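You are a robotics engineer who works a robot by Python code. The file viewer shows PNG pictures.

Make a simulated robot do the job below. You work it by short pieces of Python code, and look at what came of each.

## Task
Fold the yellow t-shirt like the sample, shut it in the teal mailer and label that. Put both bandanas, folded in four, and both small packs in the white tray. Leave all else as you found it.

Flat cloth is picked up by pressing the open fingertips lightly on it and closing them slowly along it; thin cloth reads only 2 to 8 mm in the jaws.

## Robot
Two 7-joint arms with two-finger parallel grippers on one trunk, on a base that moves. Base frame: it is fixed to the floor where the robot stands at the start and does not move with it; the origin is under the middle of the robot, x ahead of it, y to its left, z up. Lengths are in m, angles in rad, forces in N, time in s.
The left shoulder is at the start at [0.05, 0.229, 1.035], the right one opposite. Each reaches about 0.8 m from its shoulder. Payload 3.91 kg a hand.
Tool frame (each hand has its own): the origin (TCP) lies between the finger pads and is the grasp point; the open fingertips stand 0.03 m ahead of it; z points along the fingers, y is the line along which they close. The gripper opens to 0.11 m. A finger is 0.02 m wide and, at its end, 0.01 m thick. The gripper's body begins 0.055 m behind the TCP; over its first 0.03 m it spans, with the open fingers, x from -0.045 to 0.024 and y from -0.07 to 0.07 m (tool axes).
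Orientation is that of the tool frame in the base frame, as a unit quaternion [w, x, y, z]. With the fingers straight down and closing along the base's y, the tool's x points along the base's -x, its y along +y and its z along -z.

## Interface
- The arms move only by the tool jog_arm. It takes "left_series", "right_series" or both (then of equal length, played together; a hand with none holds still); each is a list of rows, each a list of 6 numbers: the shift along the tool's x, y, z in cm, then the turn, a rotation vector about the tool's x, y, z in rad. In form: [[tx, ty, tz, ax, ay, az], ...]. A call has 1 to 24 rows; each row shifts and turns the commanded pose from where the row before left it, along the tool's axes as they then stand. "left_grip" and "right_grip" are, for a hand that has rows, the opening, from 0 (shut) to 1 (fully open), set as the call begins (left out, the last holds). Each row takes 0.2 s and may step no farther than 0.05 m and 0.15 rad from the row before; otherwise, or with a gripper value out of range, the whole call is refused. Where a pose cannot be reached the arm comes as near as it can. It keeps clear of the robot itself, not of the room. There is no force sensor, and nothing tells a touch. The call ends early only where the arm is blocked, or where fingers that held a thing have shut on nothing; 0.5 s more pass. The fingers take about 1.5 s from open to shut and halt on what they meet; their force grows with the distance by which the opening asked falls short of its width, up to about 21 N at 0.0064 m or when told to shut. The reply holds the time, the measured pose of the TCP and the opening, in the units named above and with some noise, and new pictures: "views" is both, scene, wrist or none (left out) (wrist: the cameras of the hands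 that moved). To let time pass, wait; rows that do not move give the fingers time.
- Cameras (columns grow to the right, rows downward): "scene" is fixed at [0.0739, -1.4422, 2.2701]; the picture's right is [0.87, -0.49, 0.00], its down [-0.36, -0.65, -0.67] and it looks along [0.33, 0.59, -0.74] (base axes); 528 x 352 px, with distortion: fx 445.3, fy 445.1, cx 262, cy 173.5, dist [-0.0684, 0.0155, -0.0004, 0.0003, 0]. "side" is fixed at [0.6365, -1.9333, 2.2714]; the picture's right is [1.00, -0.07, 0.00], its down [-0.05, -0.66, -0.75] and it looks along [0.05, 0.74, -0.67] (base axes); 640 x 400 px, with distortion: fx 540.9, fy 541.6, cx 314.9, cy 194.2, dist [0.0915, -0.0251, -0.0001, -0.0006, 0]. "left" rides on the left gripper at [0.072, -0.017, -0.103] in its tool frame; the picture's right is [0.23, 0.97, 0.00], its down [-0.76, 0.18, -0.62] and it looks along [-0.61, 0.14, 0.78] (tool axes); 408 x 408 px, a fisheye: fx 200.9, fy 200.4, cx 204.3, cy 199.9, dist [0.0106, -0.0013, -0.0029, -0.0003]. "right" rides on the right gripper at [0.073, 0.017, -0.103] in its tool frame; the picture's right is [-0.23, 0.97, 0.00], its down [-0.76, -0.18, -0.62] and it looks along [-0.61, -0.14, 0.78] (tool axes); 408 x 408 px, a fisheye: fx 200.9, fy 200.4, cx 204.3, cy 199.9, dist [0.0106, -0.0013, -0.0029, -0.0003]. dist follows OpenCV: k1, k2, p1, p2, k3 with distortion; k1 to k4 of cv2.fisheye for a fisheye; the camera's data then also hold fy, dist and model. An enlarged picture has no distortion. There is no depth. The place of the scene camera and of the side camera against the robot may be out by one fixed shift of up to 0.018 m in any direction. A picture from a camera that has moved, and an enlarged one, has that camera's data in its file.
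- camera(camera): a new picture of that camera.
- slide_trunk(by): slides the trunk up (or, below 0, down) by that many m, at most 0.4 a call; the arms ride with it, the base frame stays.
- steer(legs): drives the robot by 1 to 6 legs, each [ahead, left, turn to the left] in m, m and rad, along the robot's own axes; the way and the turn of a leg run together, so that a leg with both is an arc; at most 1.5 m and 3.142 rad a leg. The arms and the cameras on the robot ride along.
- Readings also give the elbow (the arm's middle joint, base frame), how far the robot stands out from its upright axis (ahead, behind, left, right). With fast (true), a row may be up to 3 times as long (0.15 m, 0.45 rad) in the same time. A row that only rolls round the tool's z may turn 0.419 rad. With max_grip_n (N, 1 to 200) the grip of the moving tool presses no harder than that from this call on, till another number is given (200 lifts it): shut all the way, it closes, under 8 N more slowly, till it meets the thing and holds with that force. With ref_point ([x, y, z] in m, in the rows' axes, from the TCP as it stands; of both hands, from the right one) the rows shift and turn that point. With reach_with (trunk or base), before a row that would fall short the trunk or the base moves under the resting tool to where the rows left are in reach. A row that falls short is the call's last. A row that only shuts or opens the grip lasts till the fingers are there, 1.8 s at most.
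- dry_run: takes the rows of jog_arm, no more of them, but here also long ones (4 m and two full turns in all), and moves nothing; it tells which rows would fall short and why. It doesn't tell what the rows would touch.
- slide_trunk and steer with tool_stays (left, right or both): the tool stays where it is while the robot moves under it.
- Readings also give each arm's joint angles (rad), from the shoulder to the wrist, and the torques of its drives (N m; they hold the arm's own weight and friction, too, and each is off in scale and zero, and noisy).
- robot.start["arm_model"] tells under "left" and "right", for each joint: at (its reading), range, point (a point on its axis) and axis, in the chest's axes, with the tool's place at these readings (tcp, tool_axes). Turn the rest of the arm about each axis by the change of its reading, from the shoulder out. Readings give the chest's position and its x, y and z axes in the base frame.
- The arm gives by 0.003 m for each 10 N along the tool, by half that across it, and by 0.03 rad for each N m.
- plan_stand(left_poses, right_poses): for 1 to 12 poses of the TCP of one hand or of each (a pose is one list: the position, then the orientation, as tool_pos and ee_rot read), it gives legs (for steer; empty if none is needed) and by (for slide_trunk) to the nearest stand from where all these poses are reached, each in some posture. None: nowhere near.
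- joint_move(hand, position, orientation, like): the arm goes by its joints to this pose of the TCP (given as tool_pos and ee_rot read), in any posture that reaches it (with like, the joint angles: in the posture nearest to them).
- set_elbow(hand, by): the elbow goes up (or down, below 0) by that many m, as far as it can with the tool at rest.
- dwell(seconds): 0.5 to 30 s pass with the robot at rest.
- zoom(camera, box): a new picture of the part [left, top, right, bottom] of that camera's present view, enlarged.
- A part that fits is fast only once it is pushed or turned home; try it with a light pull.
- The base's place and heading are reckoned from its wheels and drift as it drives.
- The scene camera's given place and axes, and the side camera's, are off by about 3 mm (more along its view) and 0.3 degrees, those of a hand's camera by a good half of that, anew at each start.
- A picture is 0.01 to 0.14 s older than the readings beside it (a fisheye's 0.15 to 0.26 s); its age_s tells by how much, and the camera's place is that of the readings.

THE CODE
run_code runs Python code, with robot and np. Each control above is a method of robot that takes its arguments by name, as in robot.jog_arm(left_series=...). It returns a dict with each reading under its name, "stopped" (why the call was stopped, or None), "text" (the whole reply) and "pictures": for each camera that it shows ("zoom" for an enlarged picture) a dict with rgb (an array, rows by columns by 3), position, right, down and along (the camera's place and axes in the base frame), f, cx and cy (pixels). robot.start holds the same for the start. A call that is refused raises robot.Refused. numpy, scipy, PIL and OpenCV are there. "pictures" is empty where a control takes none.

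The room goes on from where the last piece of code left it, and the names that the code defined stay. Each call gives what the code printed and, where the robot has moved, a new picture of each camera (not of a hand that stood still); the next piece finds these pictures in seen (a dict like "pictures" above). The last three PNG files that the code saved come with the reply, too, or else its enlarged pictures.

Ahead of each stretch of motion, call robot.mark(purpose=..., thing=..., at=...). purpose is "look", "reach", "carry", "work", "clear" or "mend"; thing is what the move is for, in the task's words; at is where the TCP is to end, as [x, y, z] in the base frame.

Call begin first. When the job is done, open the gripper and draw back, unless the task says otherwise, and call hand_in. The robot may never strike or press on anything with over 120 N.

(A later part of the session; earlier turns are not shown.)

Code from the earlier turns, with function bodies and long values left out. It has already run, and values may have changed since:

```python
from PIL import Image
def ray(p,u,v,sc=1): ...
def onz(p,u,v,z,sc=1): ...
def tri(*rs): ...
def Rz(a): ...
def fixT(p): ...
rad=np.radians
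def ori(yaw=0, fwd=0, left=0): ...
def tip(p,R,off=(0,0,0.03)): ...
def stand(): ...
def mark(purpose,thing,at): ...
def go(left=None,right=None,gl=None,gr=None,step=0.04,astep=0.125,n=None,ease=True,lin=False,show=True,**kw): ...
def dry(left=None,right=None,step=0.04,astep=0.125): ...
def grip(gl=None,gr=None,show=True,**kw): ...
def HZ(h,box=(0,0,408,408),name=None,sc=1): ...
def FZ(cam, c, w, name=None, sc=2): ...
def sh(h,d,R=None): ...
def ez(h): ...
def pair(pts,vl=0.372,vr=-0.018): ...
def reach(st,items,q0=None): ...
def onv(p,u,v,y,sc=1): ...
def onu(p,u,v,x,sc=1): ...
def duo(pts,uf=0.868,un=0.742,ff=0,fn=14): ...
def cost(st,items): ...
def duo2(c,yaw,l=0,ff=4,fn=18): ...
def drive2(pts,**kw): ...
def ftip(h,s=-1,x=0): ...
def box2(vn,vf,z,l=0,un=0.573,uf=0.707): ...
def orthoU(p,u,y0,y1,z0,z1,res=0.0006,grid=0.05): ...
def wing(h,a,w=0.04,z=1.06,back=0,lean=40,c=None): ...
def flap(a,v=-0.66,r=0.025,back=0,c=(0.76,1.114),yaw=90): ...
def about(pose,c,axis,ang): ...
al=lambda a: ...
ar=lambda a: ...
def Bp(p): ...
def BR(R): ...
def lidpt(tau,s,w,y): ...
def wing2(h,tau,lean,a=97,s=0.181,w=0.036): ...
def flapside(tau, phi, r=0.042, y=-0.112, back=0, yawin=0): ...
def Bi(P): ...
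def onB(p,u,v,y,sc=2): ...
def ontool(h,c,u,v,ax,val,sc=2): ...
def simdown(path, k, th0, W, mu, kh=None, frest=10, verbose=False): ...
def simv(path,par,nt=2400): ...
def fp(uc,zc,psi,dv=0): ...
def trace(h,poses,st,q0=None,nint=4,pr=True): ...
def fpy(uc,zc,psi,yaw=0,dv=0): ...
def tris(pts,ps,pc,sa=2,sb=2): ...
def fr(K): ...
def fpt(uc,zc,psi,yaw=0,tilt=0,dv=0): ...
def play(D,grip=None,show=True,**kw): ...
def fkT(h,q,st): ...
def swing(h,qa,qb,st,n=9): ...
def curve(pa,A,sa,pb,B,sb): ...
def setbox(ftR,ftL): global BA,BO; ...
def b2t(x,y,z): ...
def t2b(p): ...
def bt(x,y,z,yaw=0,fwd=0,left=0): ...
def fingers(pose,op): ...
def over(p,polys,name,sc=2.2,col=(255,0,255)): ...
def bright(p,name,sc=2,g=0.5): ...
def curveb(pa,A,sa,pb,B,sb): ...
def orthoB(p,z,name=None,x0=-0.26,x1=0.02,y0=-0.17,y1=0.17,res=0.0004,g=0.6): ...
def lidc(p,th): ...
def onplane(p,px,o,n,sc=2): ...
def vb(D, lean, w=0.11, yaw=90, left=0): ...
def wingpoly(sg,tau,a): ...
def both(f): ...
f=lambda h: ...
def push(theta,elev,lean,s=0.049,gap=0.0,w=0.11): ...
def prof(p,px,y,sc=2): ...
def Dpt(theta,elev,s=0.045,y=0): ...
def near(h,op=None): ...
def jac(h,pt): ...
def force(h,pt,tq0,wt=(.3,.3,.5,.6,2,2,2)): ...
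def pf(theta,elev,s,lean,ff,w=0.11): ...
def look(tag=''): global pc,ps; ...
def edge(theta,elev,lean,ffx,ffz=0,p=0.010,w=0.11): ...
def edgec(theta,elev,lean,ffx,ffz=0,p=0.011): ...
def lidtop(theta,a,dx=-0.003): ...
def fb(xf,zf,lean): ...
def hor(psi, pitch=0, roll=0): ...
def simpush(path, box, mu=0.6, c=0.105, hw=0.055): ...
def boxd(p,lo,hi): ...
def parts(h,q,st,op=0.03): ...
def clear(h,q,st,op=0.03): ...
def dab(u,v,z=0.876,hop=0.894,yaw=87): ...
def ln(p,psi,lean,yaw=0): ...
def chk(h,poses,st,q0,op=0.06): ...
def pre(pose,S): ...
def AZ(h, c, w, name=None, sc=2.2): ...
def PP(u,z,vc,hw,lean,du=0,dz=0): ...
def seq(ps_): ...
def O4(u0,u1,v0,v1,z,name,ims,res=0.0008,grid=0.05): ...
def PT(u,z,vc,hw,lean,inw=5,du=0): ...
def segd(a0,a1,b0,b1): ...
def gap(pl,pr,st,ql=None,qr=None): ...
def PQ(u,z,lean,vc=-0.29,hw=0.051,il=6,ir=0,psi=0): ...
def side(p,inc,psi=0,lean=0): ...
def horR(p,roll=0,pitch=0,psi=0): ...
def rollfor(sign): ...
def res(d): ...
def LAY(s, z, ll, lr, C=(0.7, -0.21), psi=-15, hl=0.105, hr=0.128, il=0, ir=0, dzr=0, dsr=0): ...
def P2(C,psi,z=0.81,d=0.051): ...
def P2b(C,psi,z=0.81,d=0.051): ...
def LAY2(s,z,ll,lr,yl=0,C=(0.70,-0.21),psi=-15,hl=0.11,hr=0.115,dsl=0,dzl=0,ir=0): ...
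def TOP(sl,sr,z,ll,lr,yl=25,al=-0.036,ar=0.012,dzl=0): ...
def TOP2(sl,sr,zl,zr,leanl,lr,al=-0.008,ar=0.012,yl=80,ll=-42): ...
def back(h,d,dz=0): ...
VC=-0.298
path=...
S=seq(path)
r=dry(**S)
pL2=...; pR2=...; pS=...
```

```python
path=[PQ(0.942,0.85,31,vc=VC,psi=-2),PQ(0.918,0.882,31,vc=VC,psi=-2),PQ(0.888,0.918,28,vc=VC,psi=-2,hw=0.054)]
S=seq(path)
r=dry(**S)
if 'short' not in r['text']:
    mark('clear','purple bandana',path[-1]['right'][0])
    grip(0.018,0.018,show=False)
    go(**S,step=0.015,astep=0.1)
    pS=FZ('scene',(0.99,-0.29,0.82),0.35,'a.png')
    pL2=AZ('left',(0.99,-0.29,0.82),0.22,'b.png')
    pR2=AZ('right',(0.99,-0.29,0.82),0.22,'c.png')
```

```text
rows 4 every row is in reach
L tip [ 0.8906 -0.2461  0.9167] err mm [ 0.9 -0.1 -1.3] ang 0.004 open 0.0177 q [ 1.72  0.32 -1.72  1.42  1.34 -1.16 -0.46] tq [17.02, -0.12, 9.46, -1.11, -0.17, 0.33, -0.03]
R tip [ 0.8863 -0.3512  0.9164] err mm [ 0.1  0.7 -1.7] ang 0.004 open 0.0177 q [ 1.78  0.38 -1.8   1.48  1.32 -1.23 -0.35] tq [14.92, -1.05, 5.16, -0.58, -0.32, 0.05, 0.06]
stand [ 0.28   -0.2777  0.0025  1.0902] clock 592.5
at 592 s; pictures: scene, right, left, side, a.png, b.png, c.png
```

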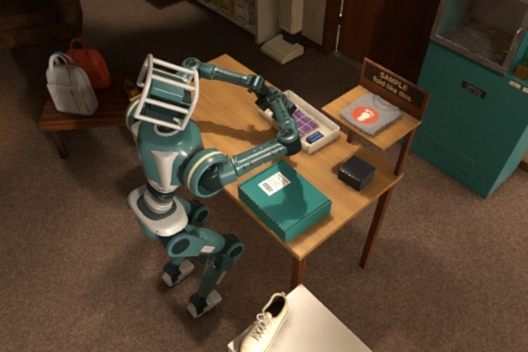

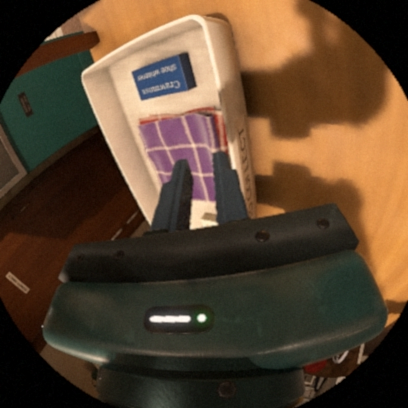

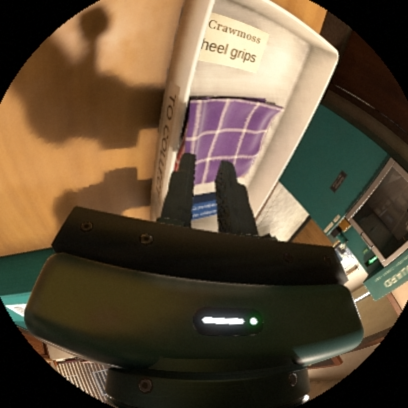

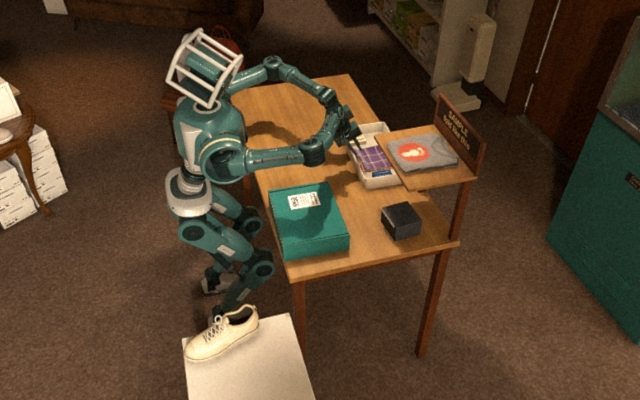

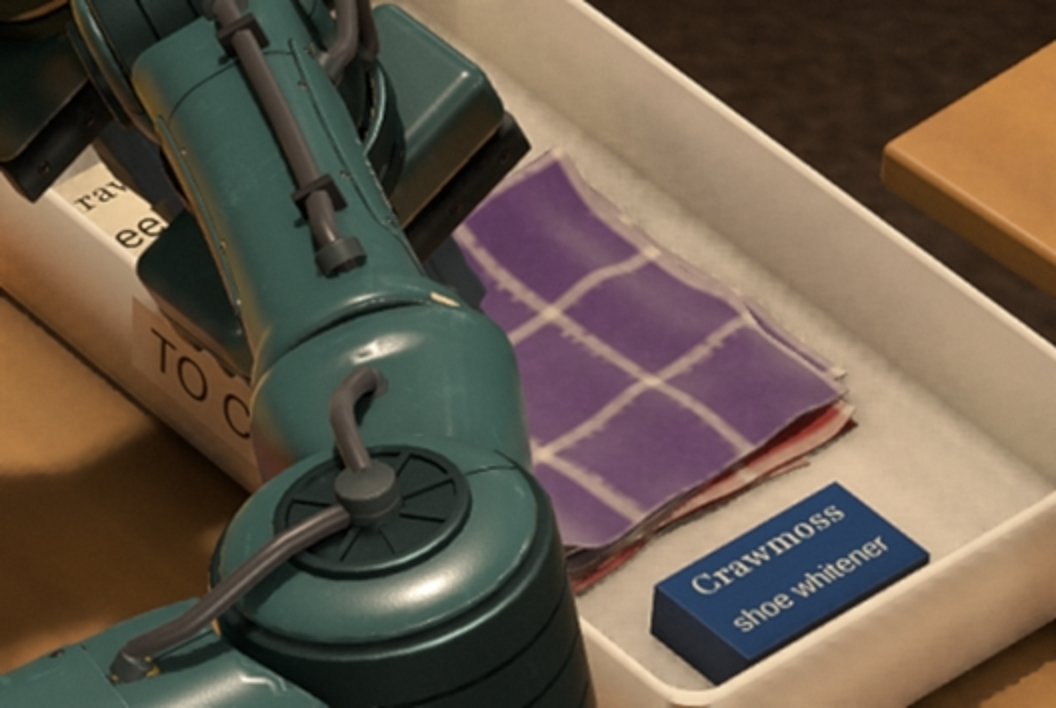

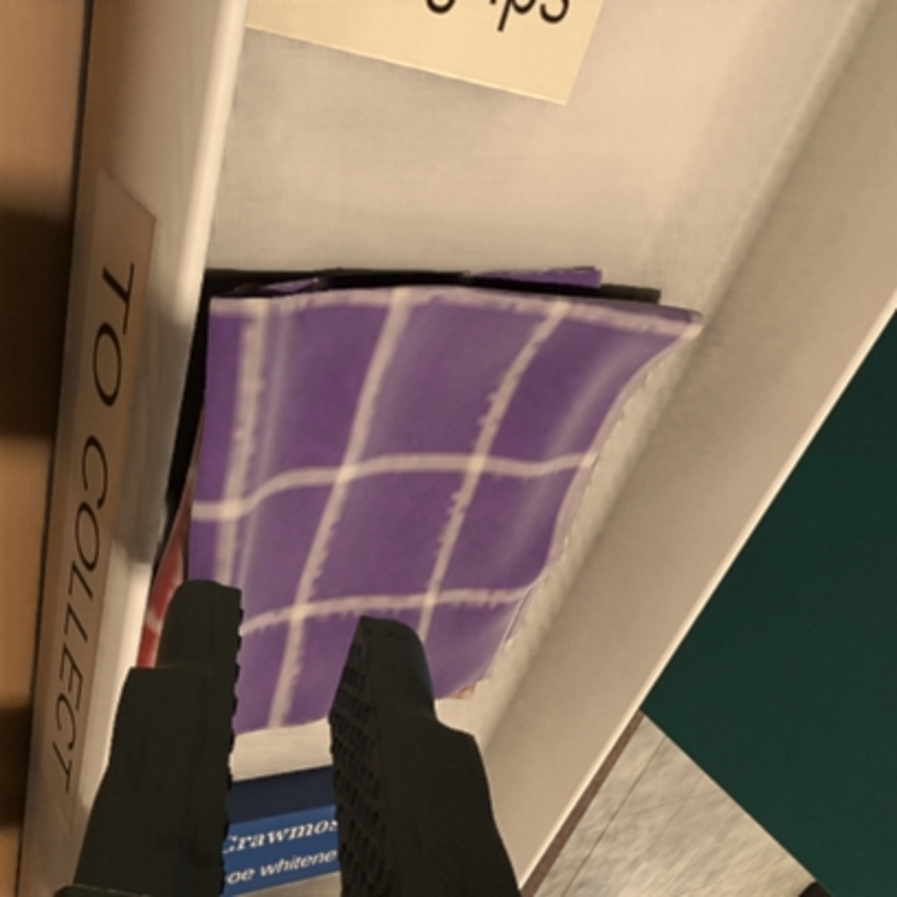

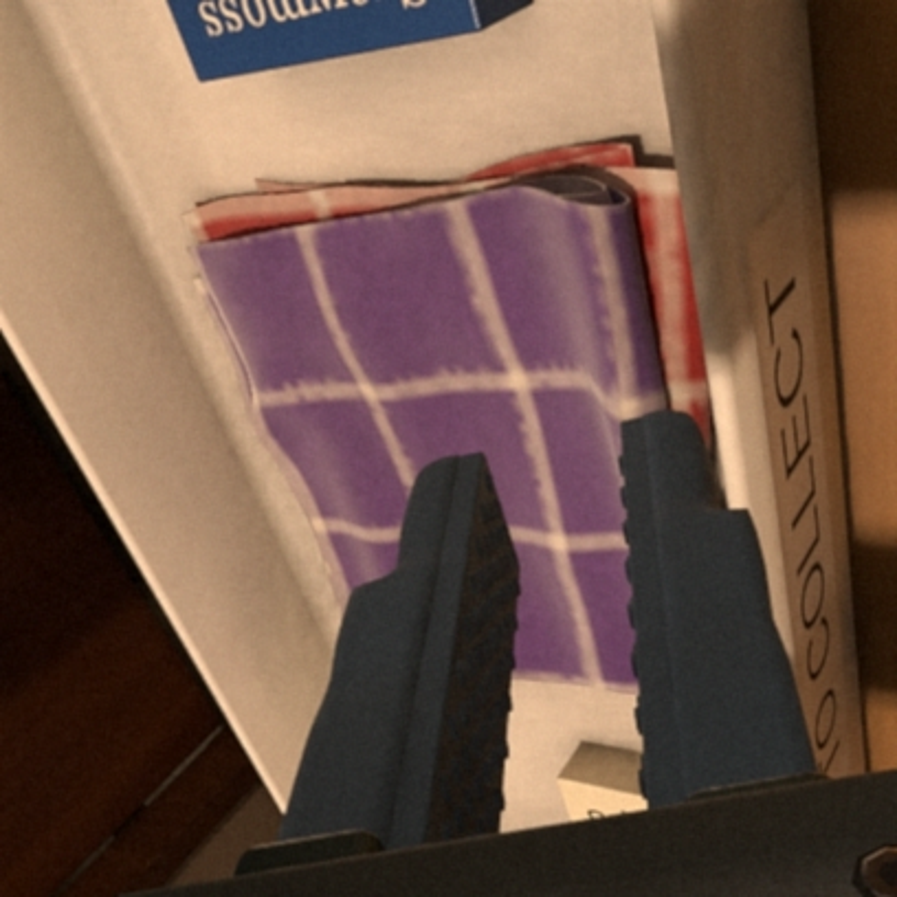

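```python
pL=HZ('left',(150,40,330,220),None,2.2); pR=HZ('right',(100,60,280,240),None,2.2)
O4(0.87,1.13,-0.42,-0.16,0.82,'c.png',[pS,pL,pR],res=0.0006)
K=tris({'farleft':((700,318),(365,640))},pL2,pR2,2.2,2.2)
K=tris({'farleft':((555,150),(700,318))},pS,pL2,2,2.2)
K=tris({'farright':((840,398),(197,243)),'x':((650,382),(368,388))},pS,pR2,2,2.2)
print(onz(pL2,600,268,0.808,2.2).round(3),onz(pL2,212,298,0.82,2.2).round(3),onz(pR2,628,195,0.82,2.2).round(3))
```

```text
farleft [ 1.0674 -0.2261  0.8202] 0.0032
farleft [ 1.0661 -0.2252  0.8252] 0.0
farright [ 1.0615 -0.3651  0.812 ] 0.0018
x [ 1.016  -0.322   0.8163] 0.0015
[ 1.039 -0.22   0.808] [ 0.917 -0.228  0.82 ] [ 0.922 -0.364  0.82 ]
at 592 s; pictures: c.png
```

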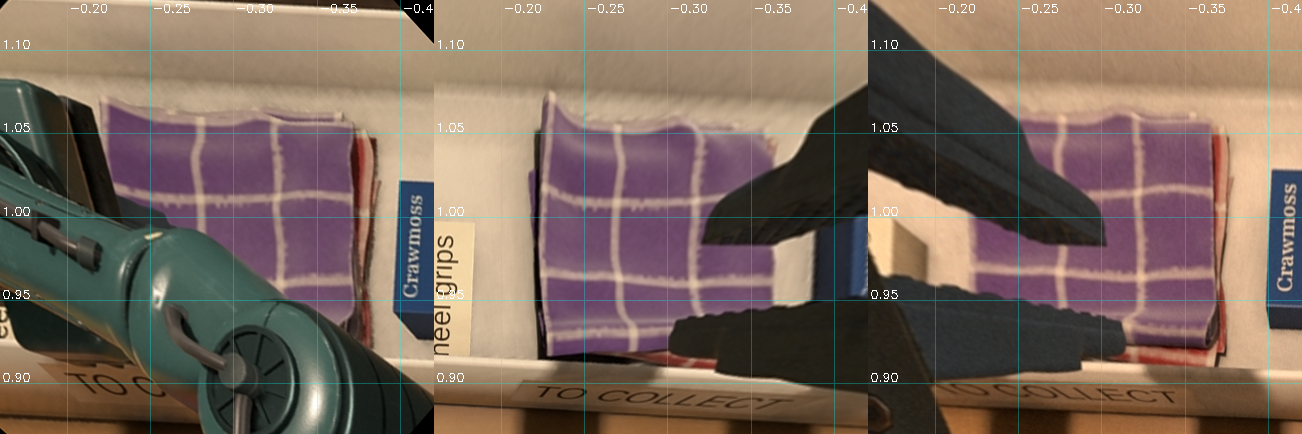

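```python
Wl=[tip((0.72,-0.12,1.04),ori(-80,25))]; Wr=[tip((0.72,-0.40,1.04),ori(80,25))]
print(trace('left',Wl,stand())[0],trace('right',Wr,stand())[0])
r=dry(left=Wl,right=Wr)
if 'short' not in r['text']:
    mark('clear','white tray',Wr[-1][0])
    go(left=Wl,right=Wr,gl=0.11,gr=0.11,step=0.035)
    pS=FZ('scene',(0.82,-0.45,0.85),1.0,'a.png')
    pC=FZ('side',(0.82,-0.50,0.85),1.0,'b.png')
    pR2=AZ('right',(0.62,-0.6,0.87),0.45,'c.png')
```

```text
[ 0.72 -0.12  1.04] [ 2.06  0.81 -1.6   2.09  1.61 -1.56 -0.11] 0.0000 elb [0.53 0.16 1.2 ]
    [ 0.72 -0.4   1.04] [ 2.09  0.7  -1.63  2.06  1.62 -1.54 -0.03] 0.0000 elb [ 0.55 -0.69  1.21]
9.069944026241755e-06 6.425455706193029e-06
rows 8 every row is in reach
L tip [ 0.7208 -0.1199  1.0388] err mm [ 0.7  0.  -1.2] ang 0.003 open 0.1097 q [ 2.07  0.8  -1.61  2.1   1.61 -1.55 -0.1 ] tq [10.95, -2.22, 8.09, -2.82, -0.13, -0.09, 0.0]
R tip [ 0.7203 -0.4006  1.0386] err mm [ 0.4 -0.8 -1.4] ang 0.009 open 0.11 q [ 2.1   0.71 -1.64  2.07  1.63 -1.52 -0.04] tq [10.22, -2.56, 4.15, -1.7, -0.35, 0.05, -0.03]
stand [ 0.28   -0.2777  0.0025  1.091 ] clock 594.5
at 594 s; pictures: scene, right, left, side, a.png, b.png, c.png
```

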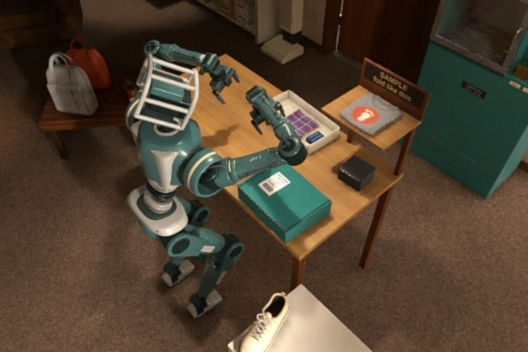

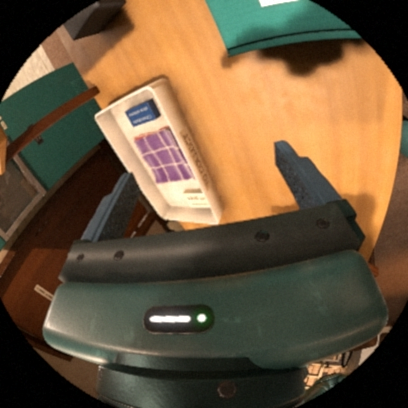

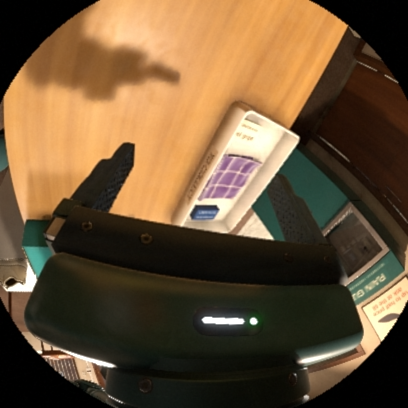

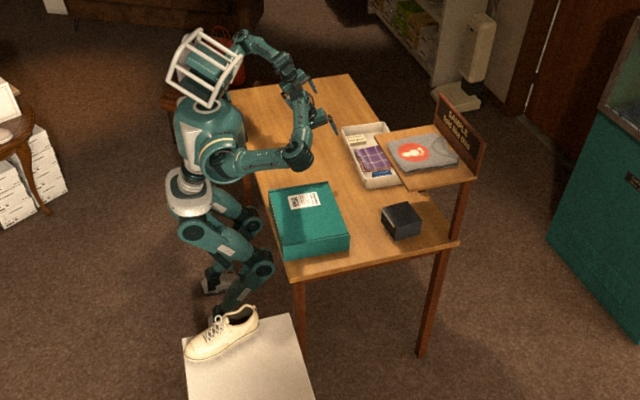

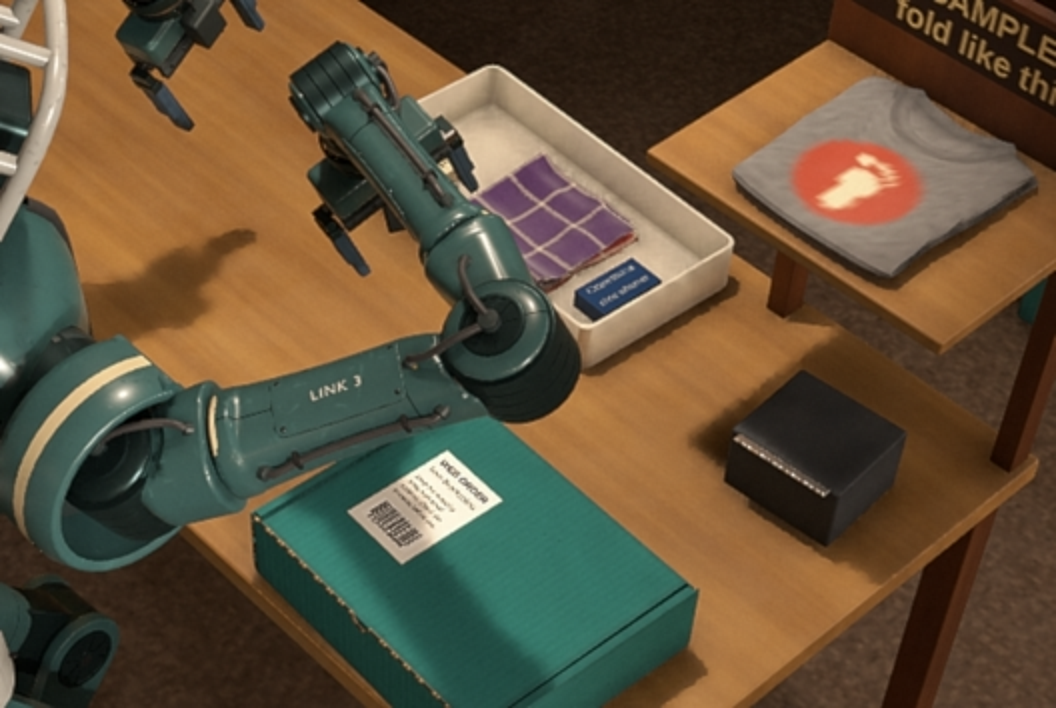

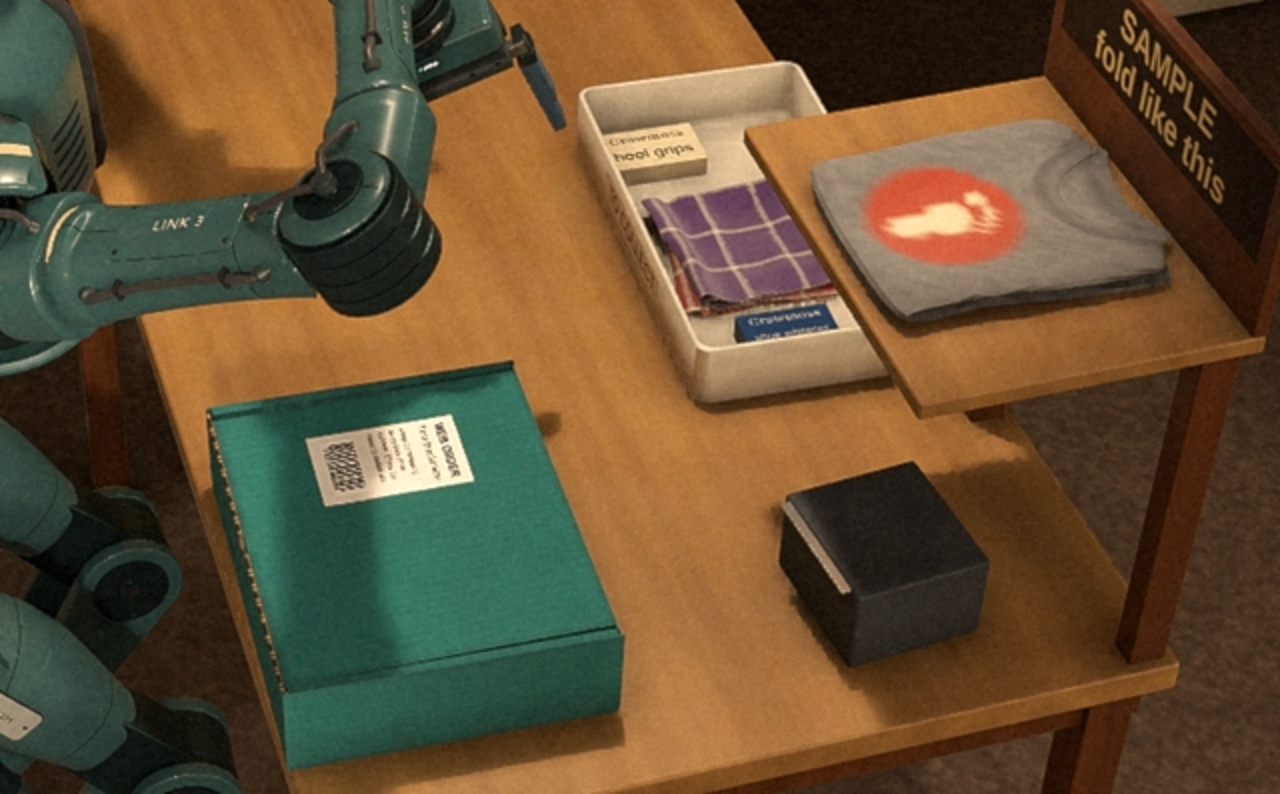

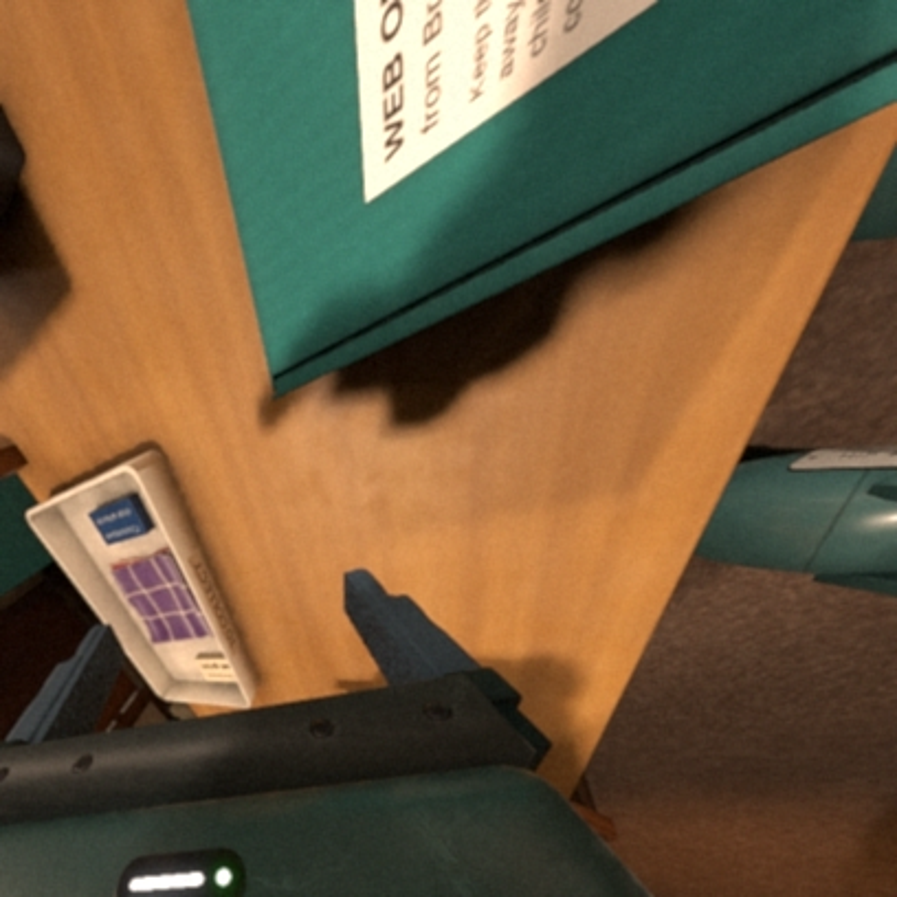

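```python
A=[]
for cam in ('side','scene'):
    p0=robot.start['pictures'][cam]['rgb']; p1=robot.camera(camera=cam)['pictures'][cam]['rgb']
    im=np.hstack([p0,p1]); Image.fromarray(im).resize((int(im.shape[1]*1.4),int(im.shape[0]*1.4)),Image.LANCZOS).save(cam+'_cmp.png')
P0=fixT(robot.start['pictures']['side']); P1=fixT(robot.camera(camera='side')['pictures']['side'])
S0=fixT(robot.start['pictures']['scene']); S1=fixT(robot.camera(camera='scene')['pictures']['scene'])
O4(0.42,1.15,-0.87,-0.05,0.801,'c.png',[P0,P1,S0,S1],res=0.0013,grid=0.1)
```

```text
at 594 s; pictures: side_cmp.png, scene_cmp.png, c.png
```

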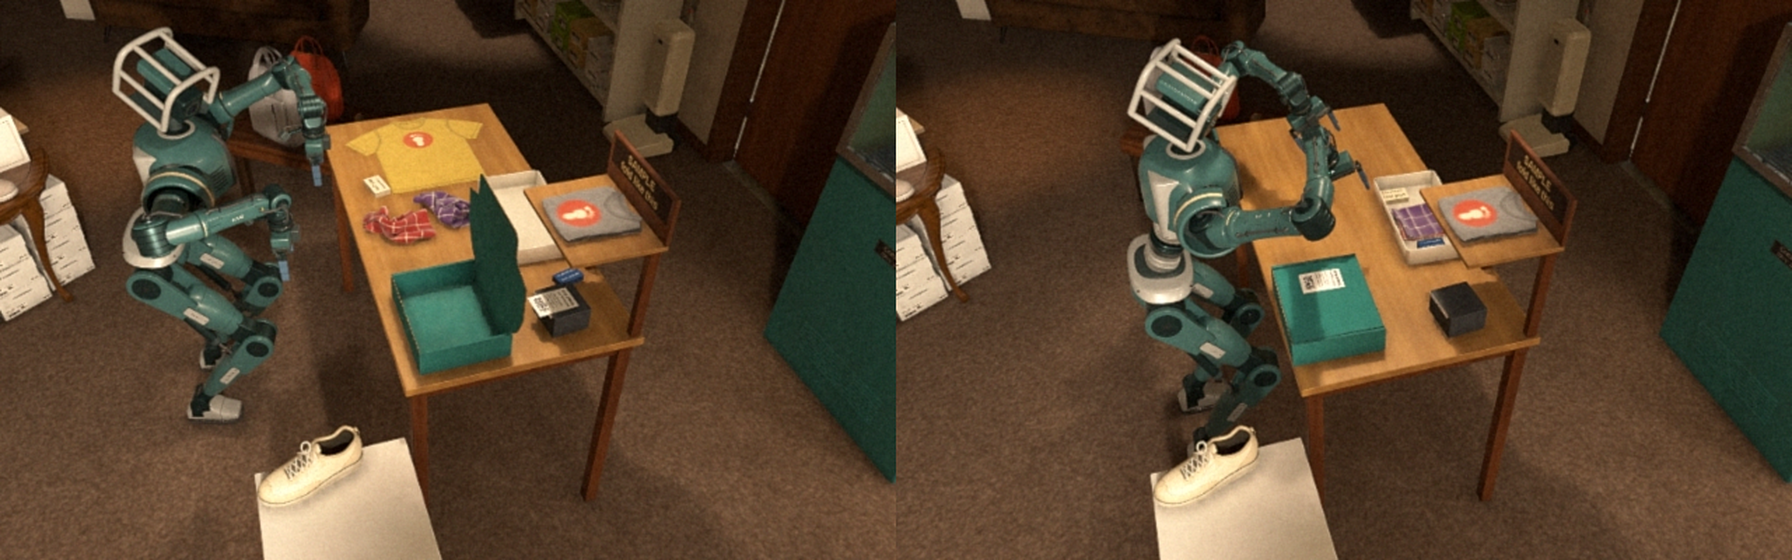

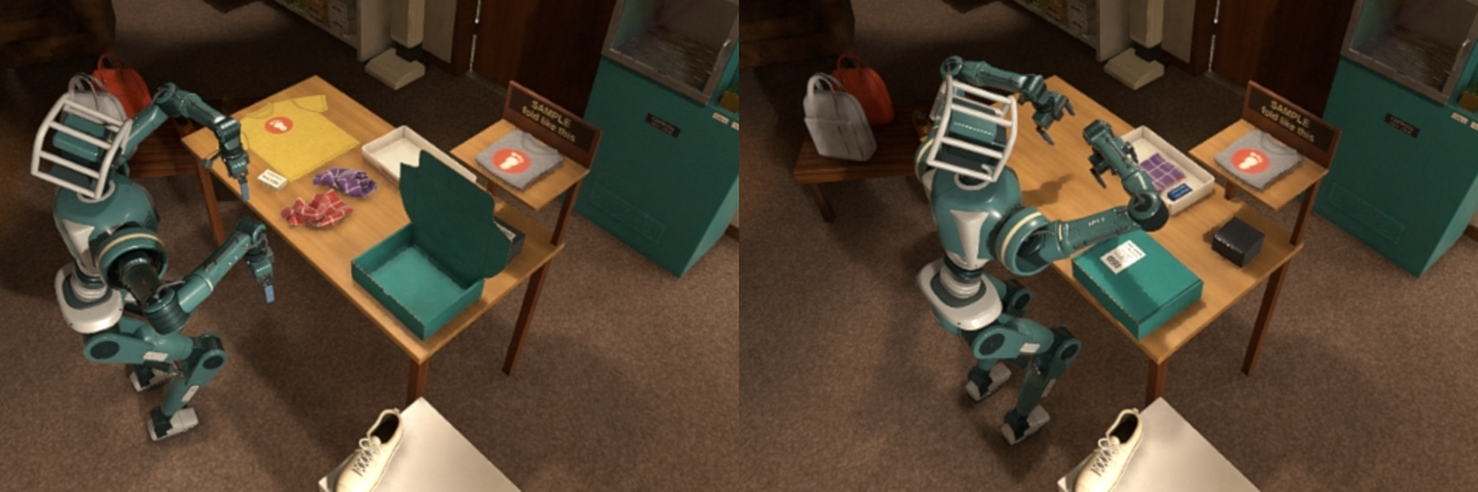

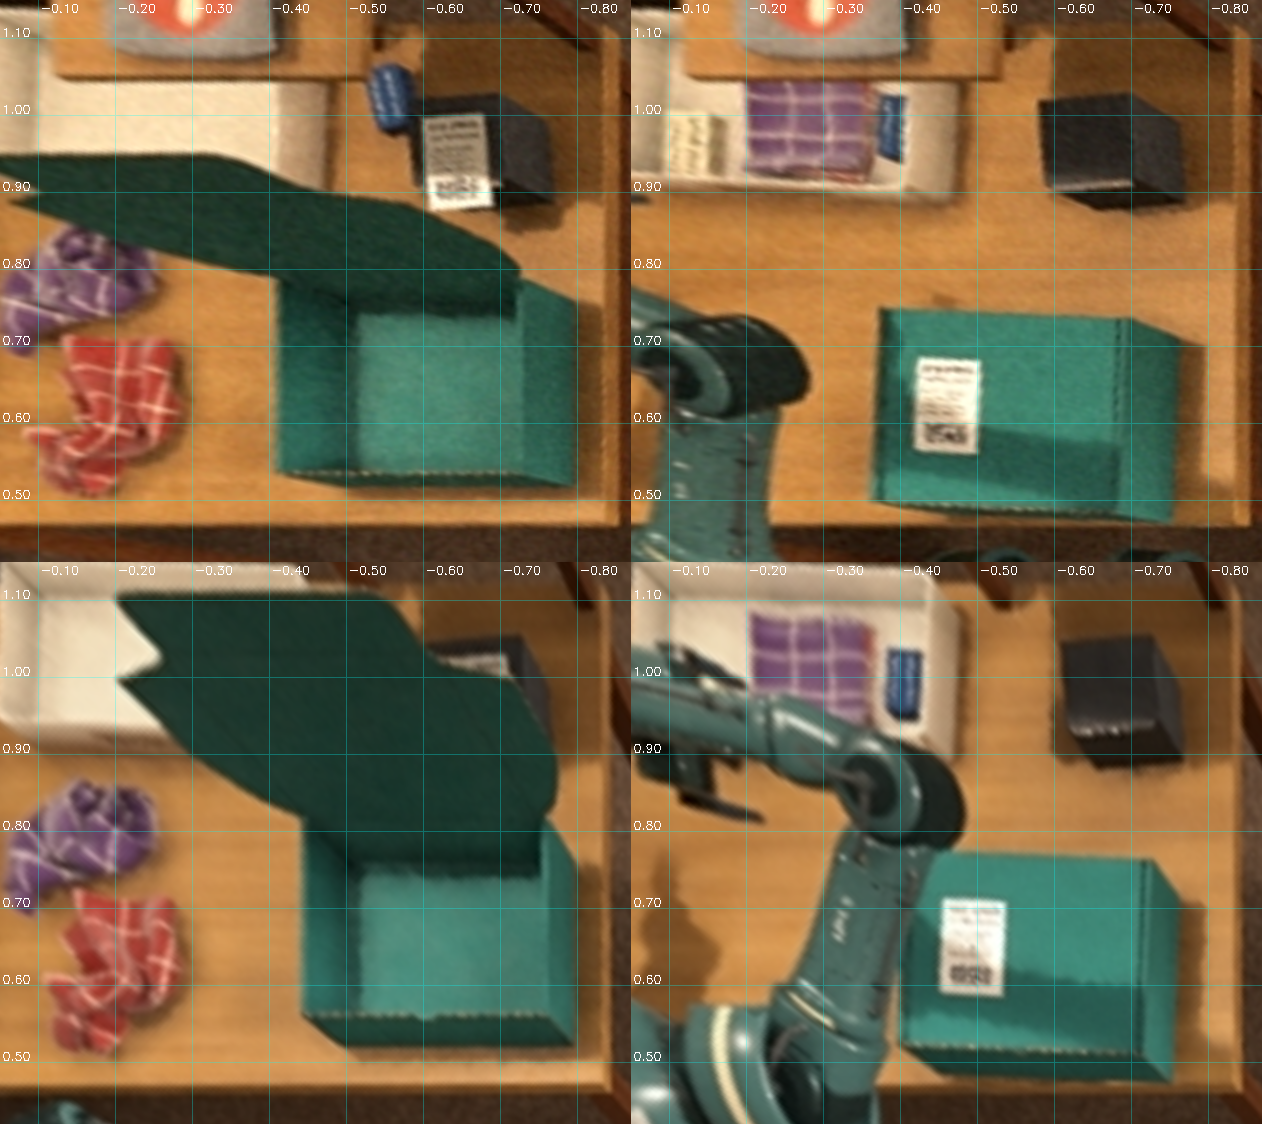

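```python
pC=FZ('side',(0.60,-0.6,0.84),0.55,None); pS=FZ('scene',(0.60,-0.6,0.84),0.55,None)
O4(0.44,0.80,-0.82,-0.38,0.878,'c.png',[pC,pS],res=0.0007)
Rp=Rz(rad(-2))@ori(90,0,-15)
Wr=[tip((0.61,-0.395,0.92),Rp),tip((0.555,-0.408,0.845),Rp),tip((0.553,-0.42,0.823),Rp)]
Wp=[tip((0.575,-0.468,0.823),Rp)]
print(trace('right',Wr+Wp,stand())[0])
r=dry(right=Wr+Wp)
```

```text
[ 0.61  -0.395  0.92 ] [ 1.93  0.49 -1.79  2.13  1.84 -1.63  0.05] 0.0000 elb [ 0.6  -0.63  1.19]
    [ 0.555 -0.408  0.845] [ 1.8   0.48 -1.92  2.33  1.63 -1.51  0.27] 0.0000 elb [ 0.61 -0.63  1.15]
    [ 0.553 -0.42   0.823] [ 1.77  0.51 -1.98  2.35  1.55 -1.48  0.27] 0.0000 elb [ 0.61 -0.64  1.14]
    [ 0.575 -0.468  0.823] [ 1.8   0.7  -2.04  2.36  1.5  -1.48  0.09] 0.0000 elb [ 0.57 -0.69  1.14]
3.507968068312762e-06
rows 10 every row is in reach
at 594 s; pictures: scene, side, c.png
```

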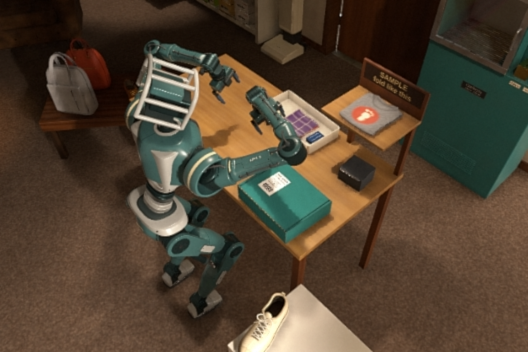

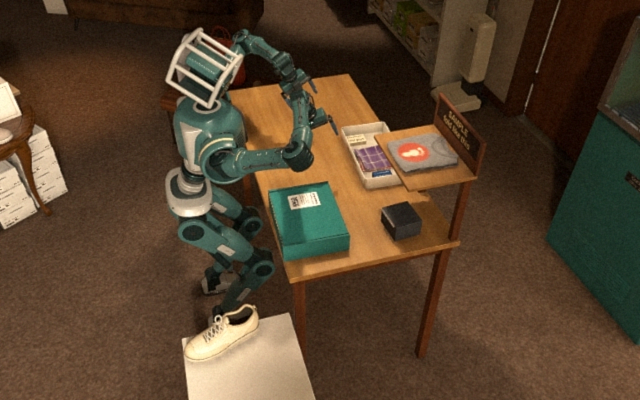

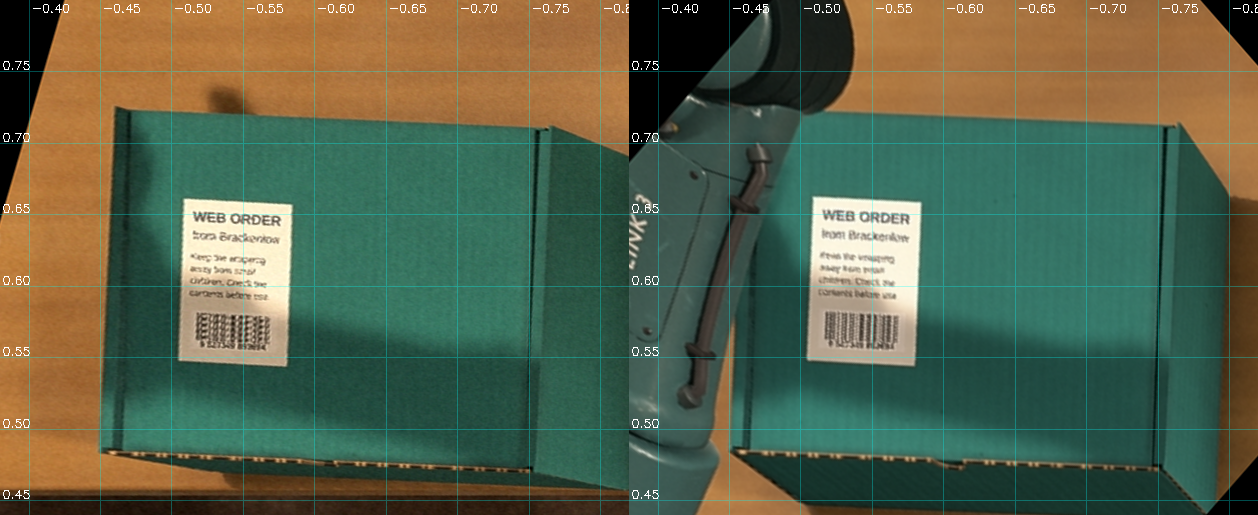

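```python
Wr=[tip((0.61,-0.405,0.92),Rp),tip((0.558,-0.42,0.845),Rp),tip((0.552,-0.435,0.823),Rp)]
Wp=[tip((0.574,-0.477,0.823),Rp)]
mark('mend','teal mailer, back to its place',Wp[0][0])
go(right=Wr,gr=0.09,step=0.035,show=False)
go(right=Wp,step=0.008)
pC=FZ('side',(0.62,-0.62,0.84),0.55,'a.png'); pS=FZ('scene',(0.62,-0.62,0.84),0.55,None)
O4(0.44,0.80,-0.85,-0.41,0.878,'c.png',[pC,pS],res=0.0007)
```

```text
L tip [ 0.7207 -0.1201  1.039 ] err mm [ 0.8 -0.2 -1. ] ang 0.005 open 0.1097 q [ 2.07  0.8  -1.61  2.1   1.61 -1.55 -0.11] tq [11.16, -2.06, 8.3, -2.63, -0.29, 0.04, 0.04]
R tip [ 0.5744 -0.4768  0.8216] err mm [ 0.5  0.1 -1.4] ang 0.007 open 0.0899 q [ 1.8   0.75 -2.04  2.38  1.48 -1.49  0.06] tq [9.51, -1.98, 2.98, 1.37, 0.02, -0.45, 0.11]
stand [ 0.28   -0.2777  0.0025  1.0911] clock 598.6
at 599 s; pictures: scene, right, side, a.png, c.png
```

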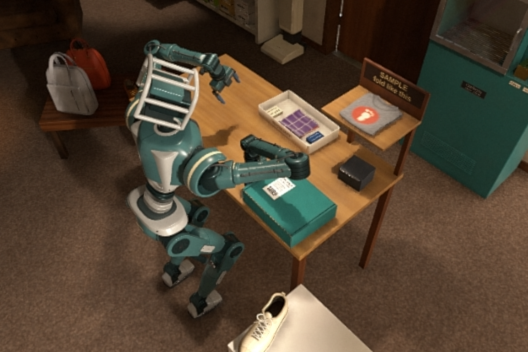

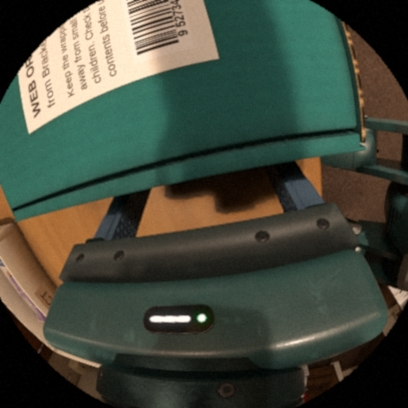

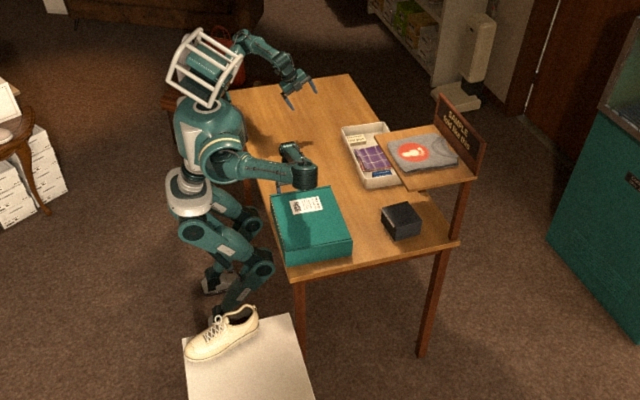

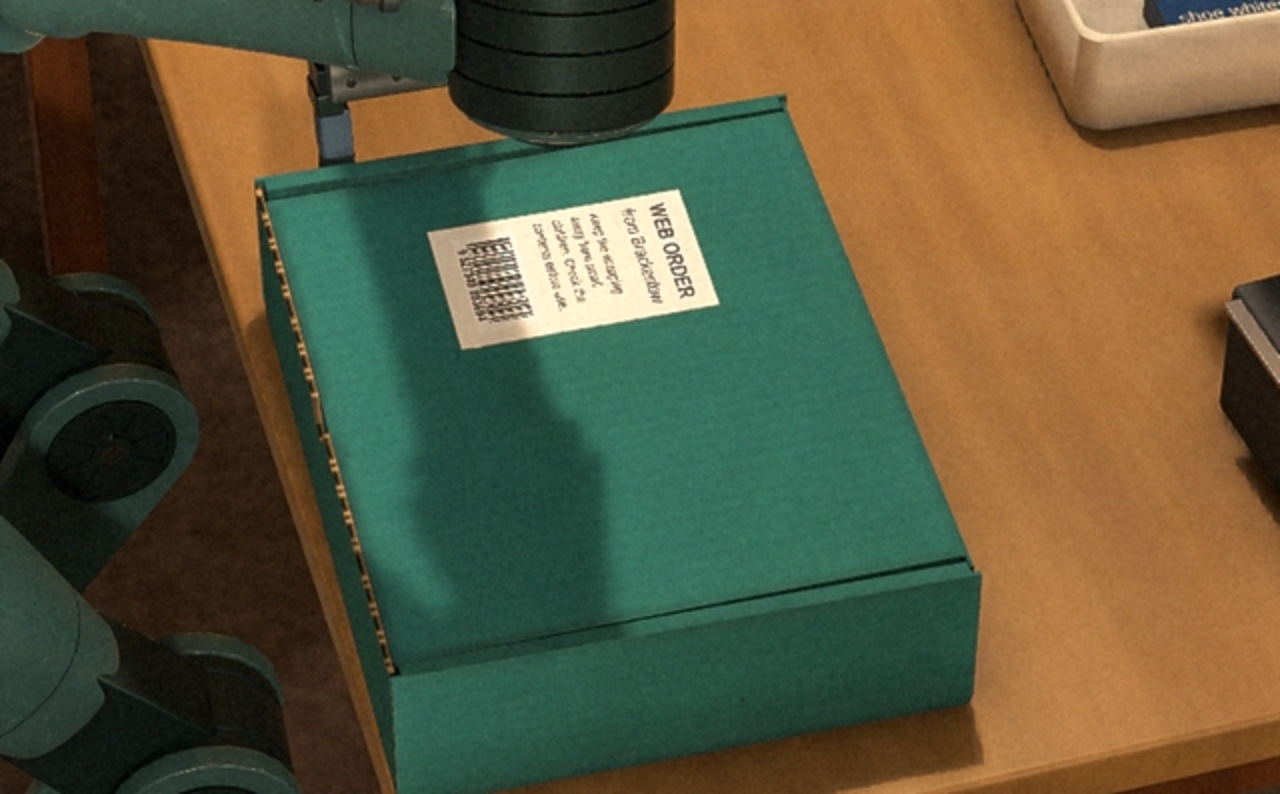

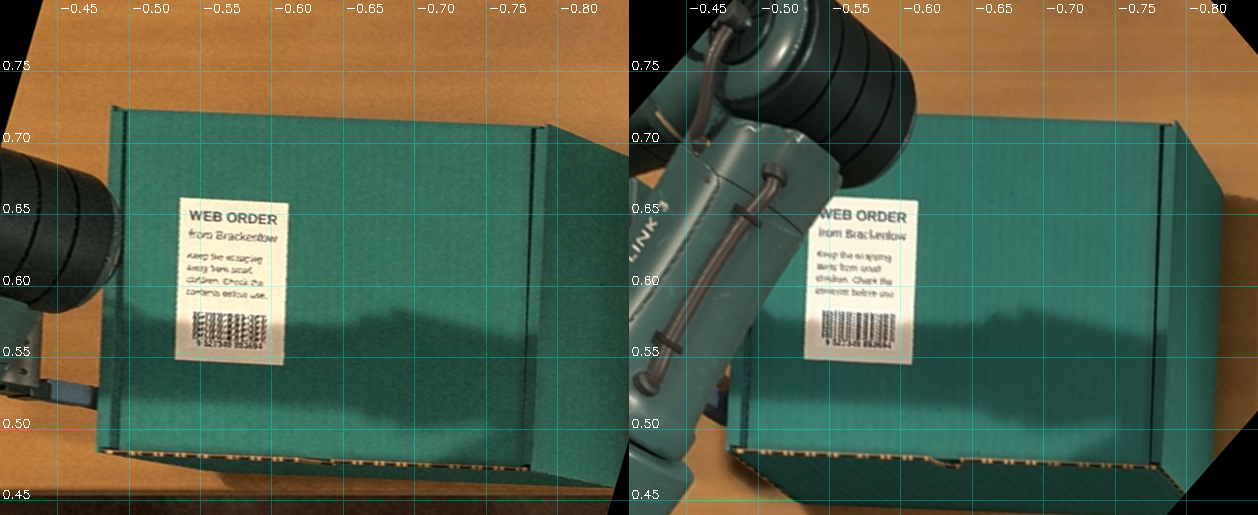

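```python
O4(0.44,0.80,-0.85,-0.41,0.878,'c.png',[P0,pC],res=0.0007)
Wr=[tip((0.578,-0.45,0.835),Rp),tip((0.60,-0.42,0.92),Rp),tip((0.66,-0.40,1.03),ori(85,12,-5))]
r=dry(right=Wr)
if 'short' not in r['text']:
    mark('clear','teal mailer',Wr[-1][0])
    go(right=Wr,gr=0.11,step=0.035)
    pC2=FZ('side',(0.80,-0.50,0.85),0.95,'a.png'); pS2=FZ('scene',(0.80,-0.48,0.85),0.95,'b.png')
```

```text
rows 8 every row is in reach
L tip [ 0.7207 -0.12    1.039 ] err mm [ 0.8 -0.1 -1. ] ang 0.005 open 0.1097 q [ 2.07  0.8  -1.61  2.1   1.61 -1.55 -0.11] tq [11.27, -1.75, 8.23, -2.47, -0.34, -0.05, 0.02]
R tip [ 0.6612 -0.4002  1.0286] err mm [ 1.2 -0.3 -1.4] ang 0.003 open 0.11 q [ 2.12  0.65 -1.63  2.08  1.86 -1.65 -0.08] tq [10.28, -1.32, 3.99, -1.35, -0.23, -0.04, 0.08]
stand [ 0.28   -0.2777  0.0025  1.0907] clock 600.8
at 601 s; pictures: scene, right, side, c.png, a.png, b.png
```

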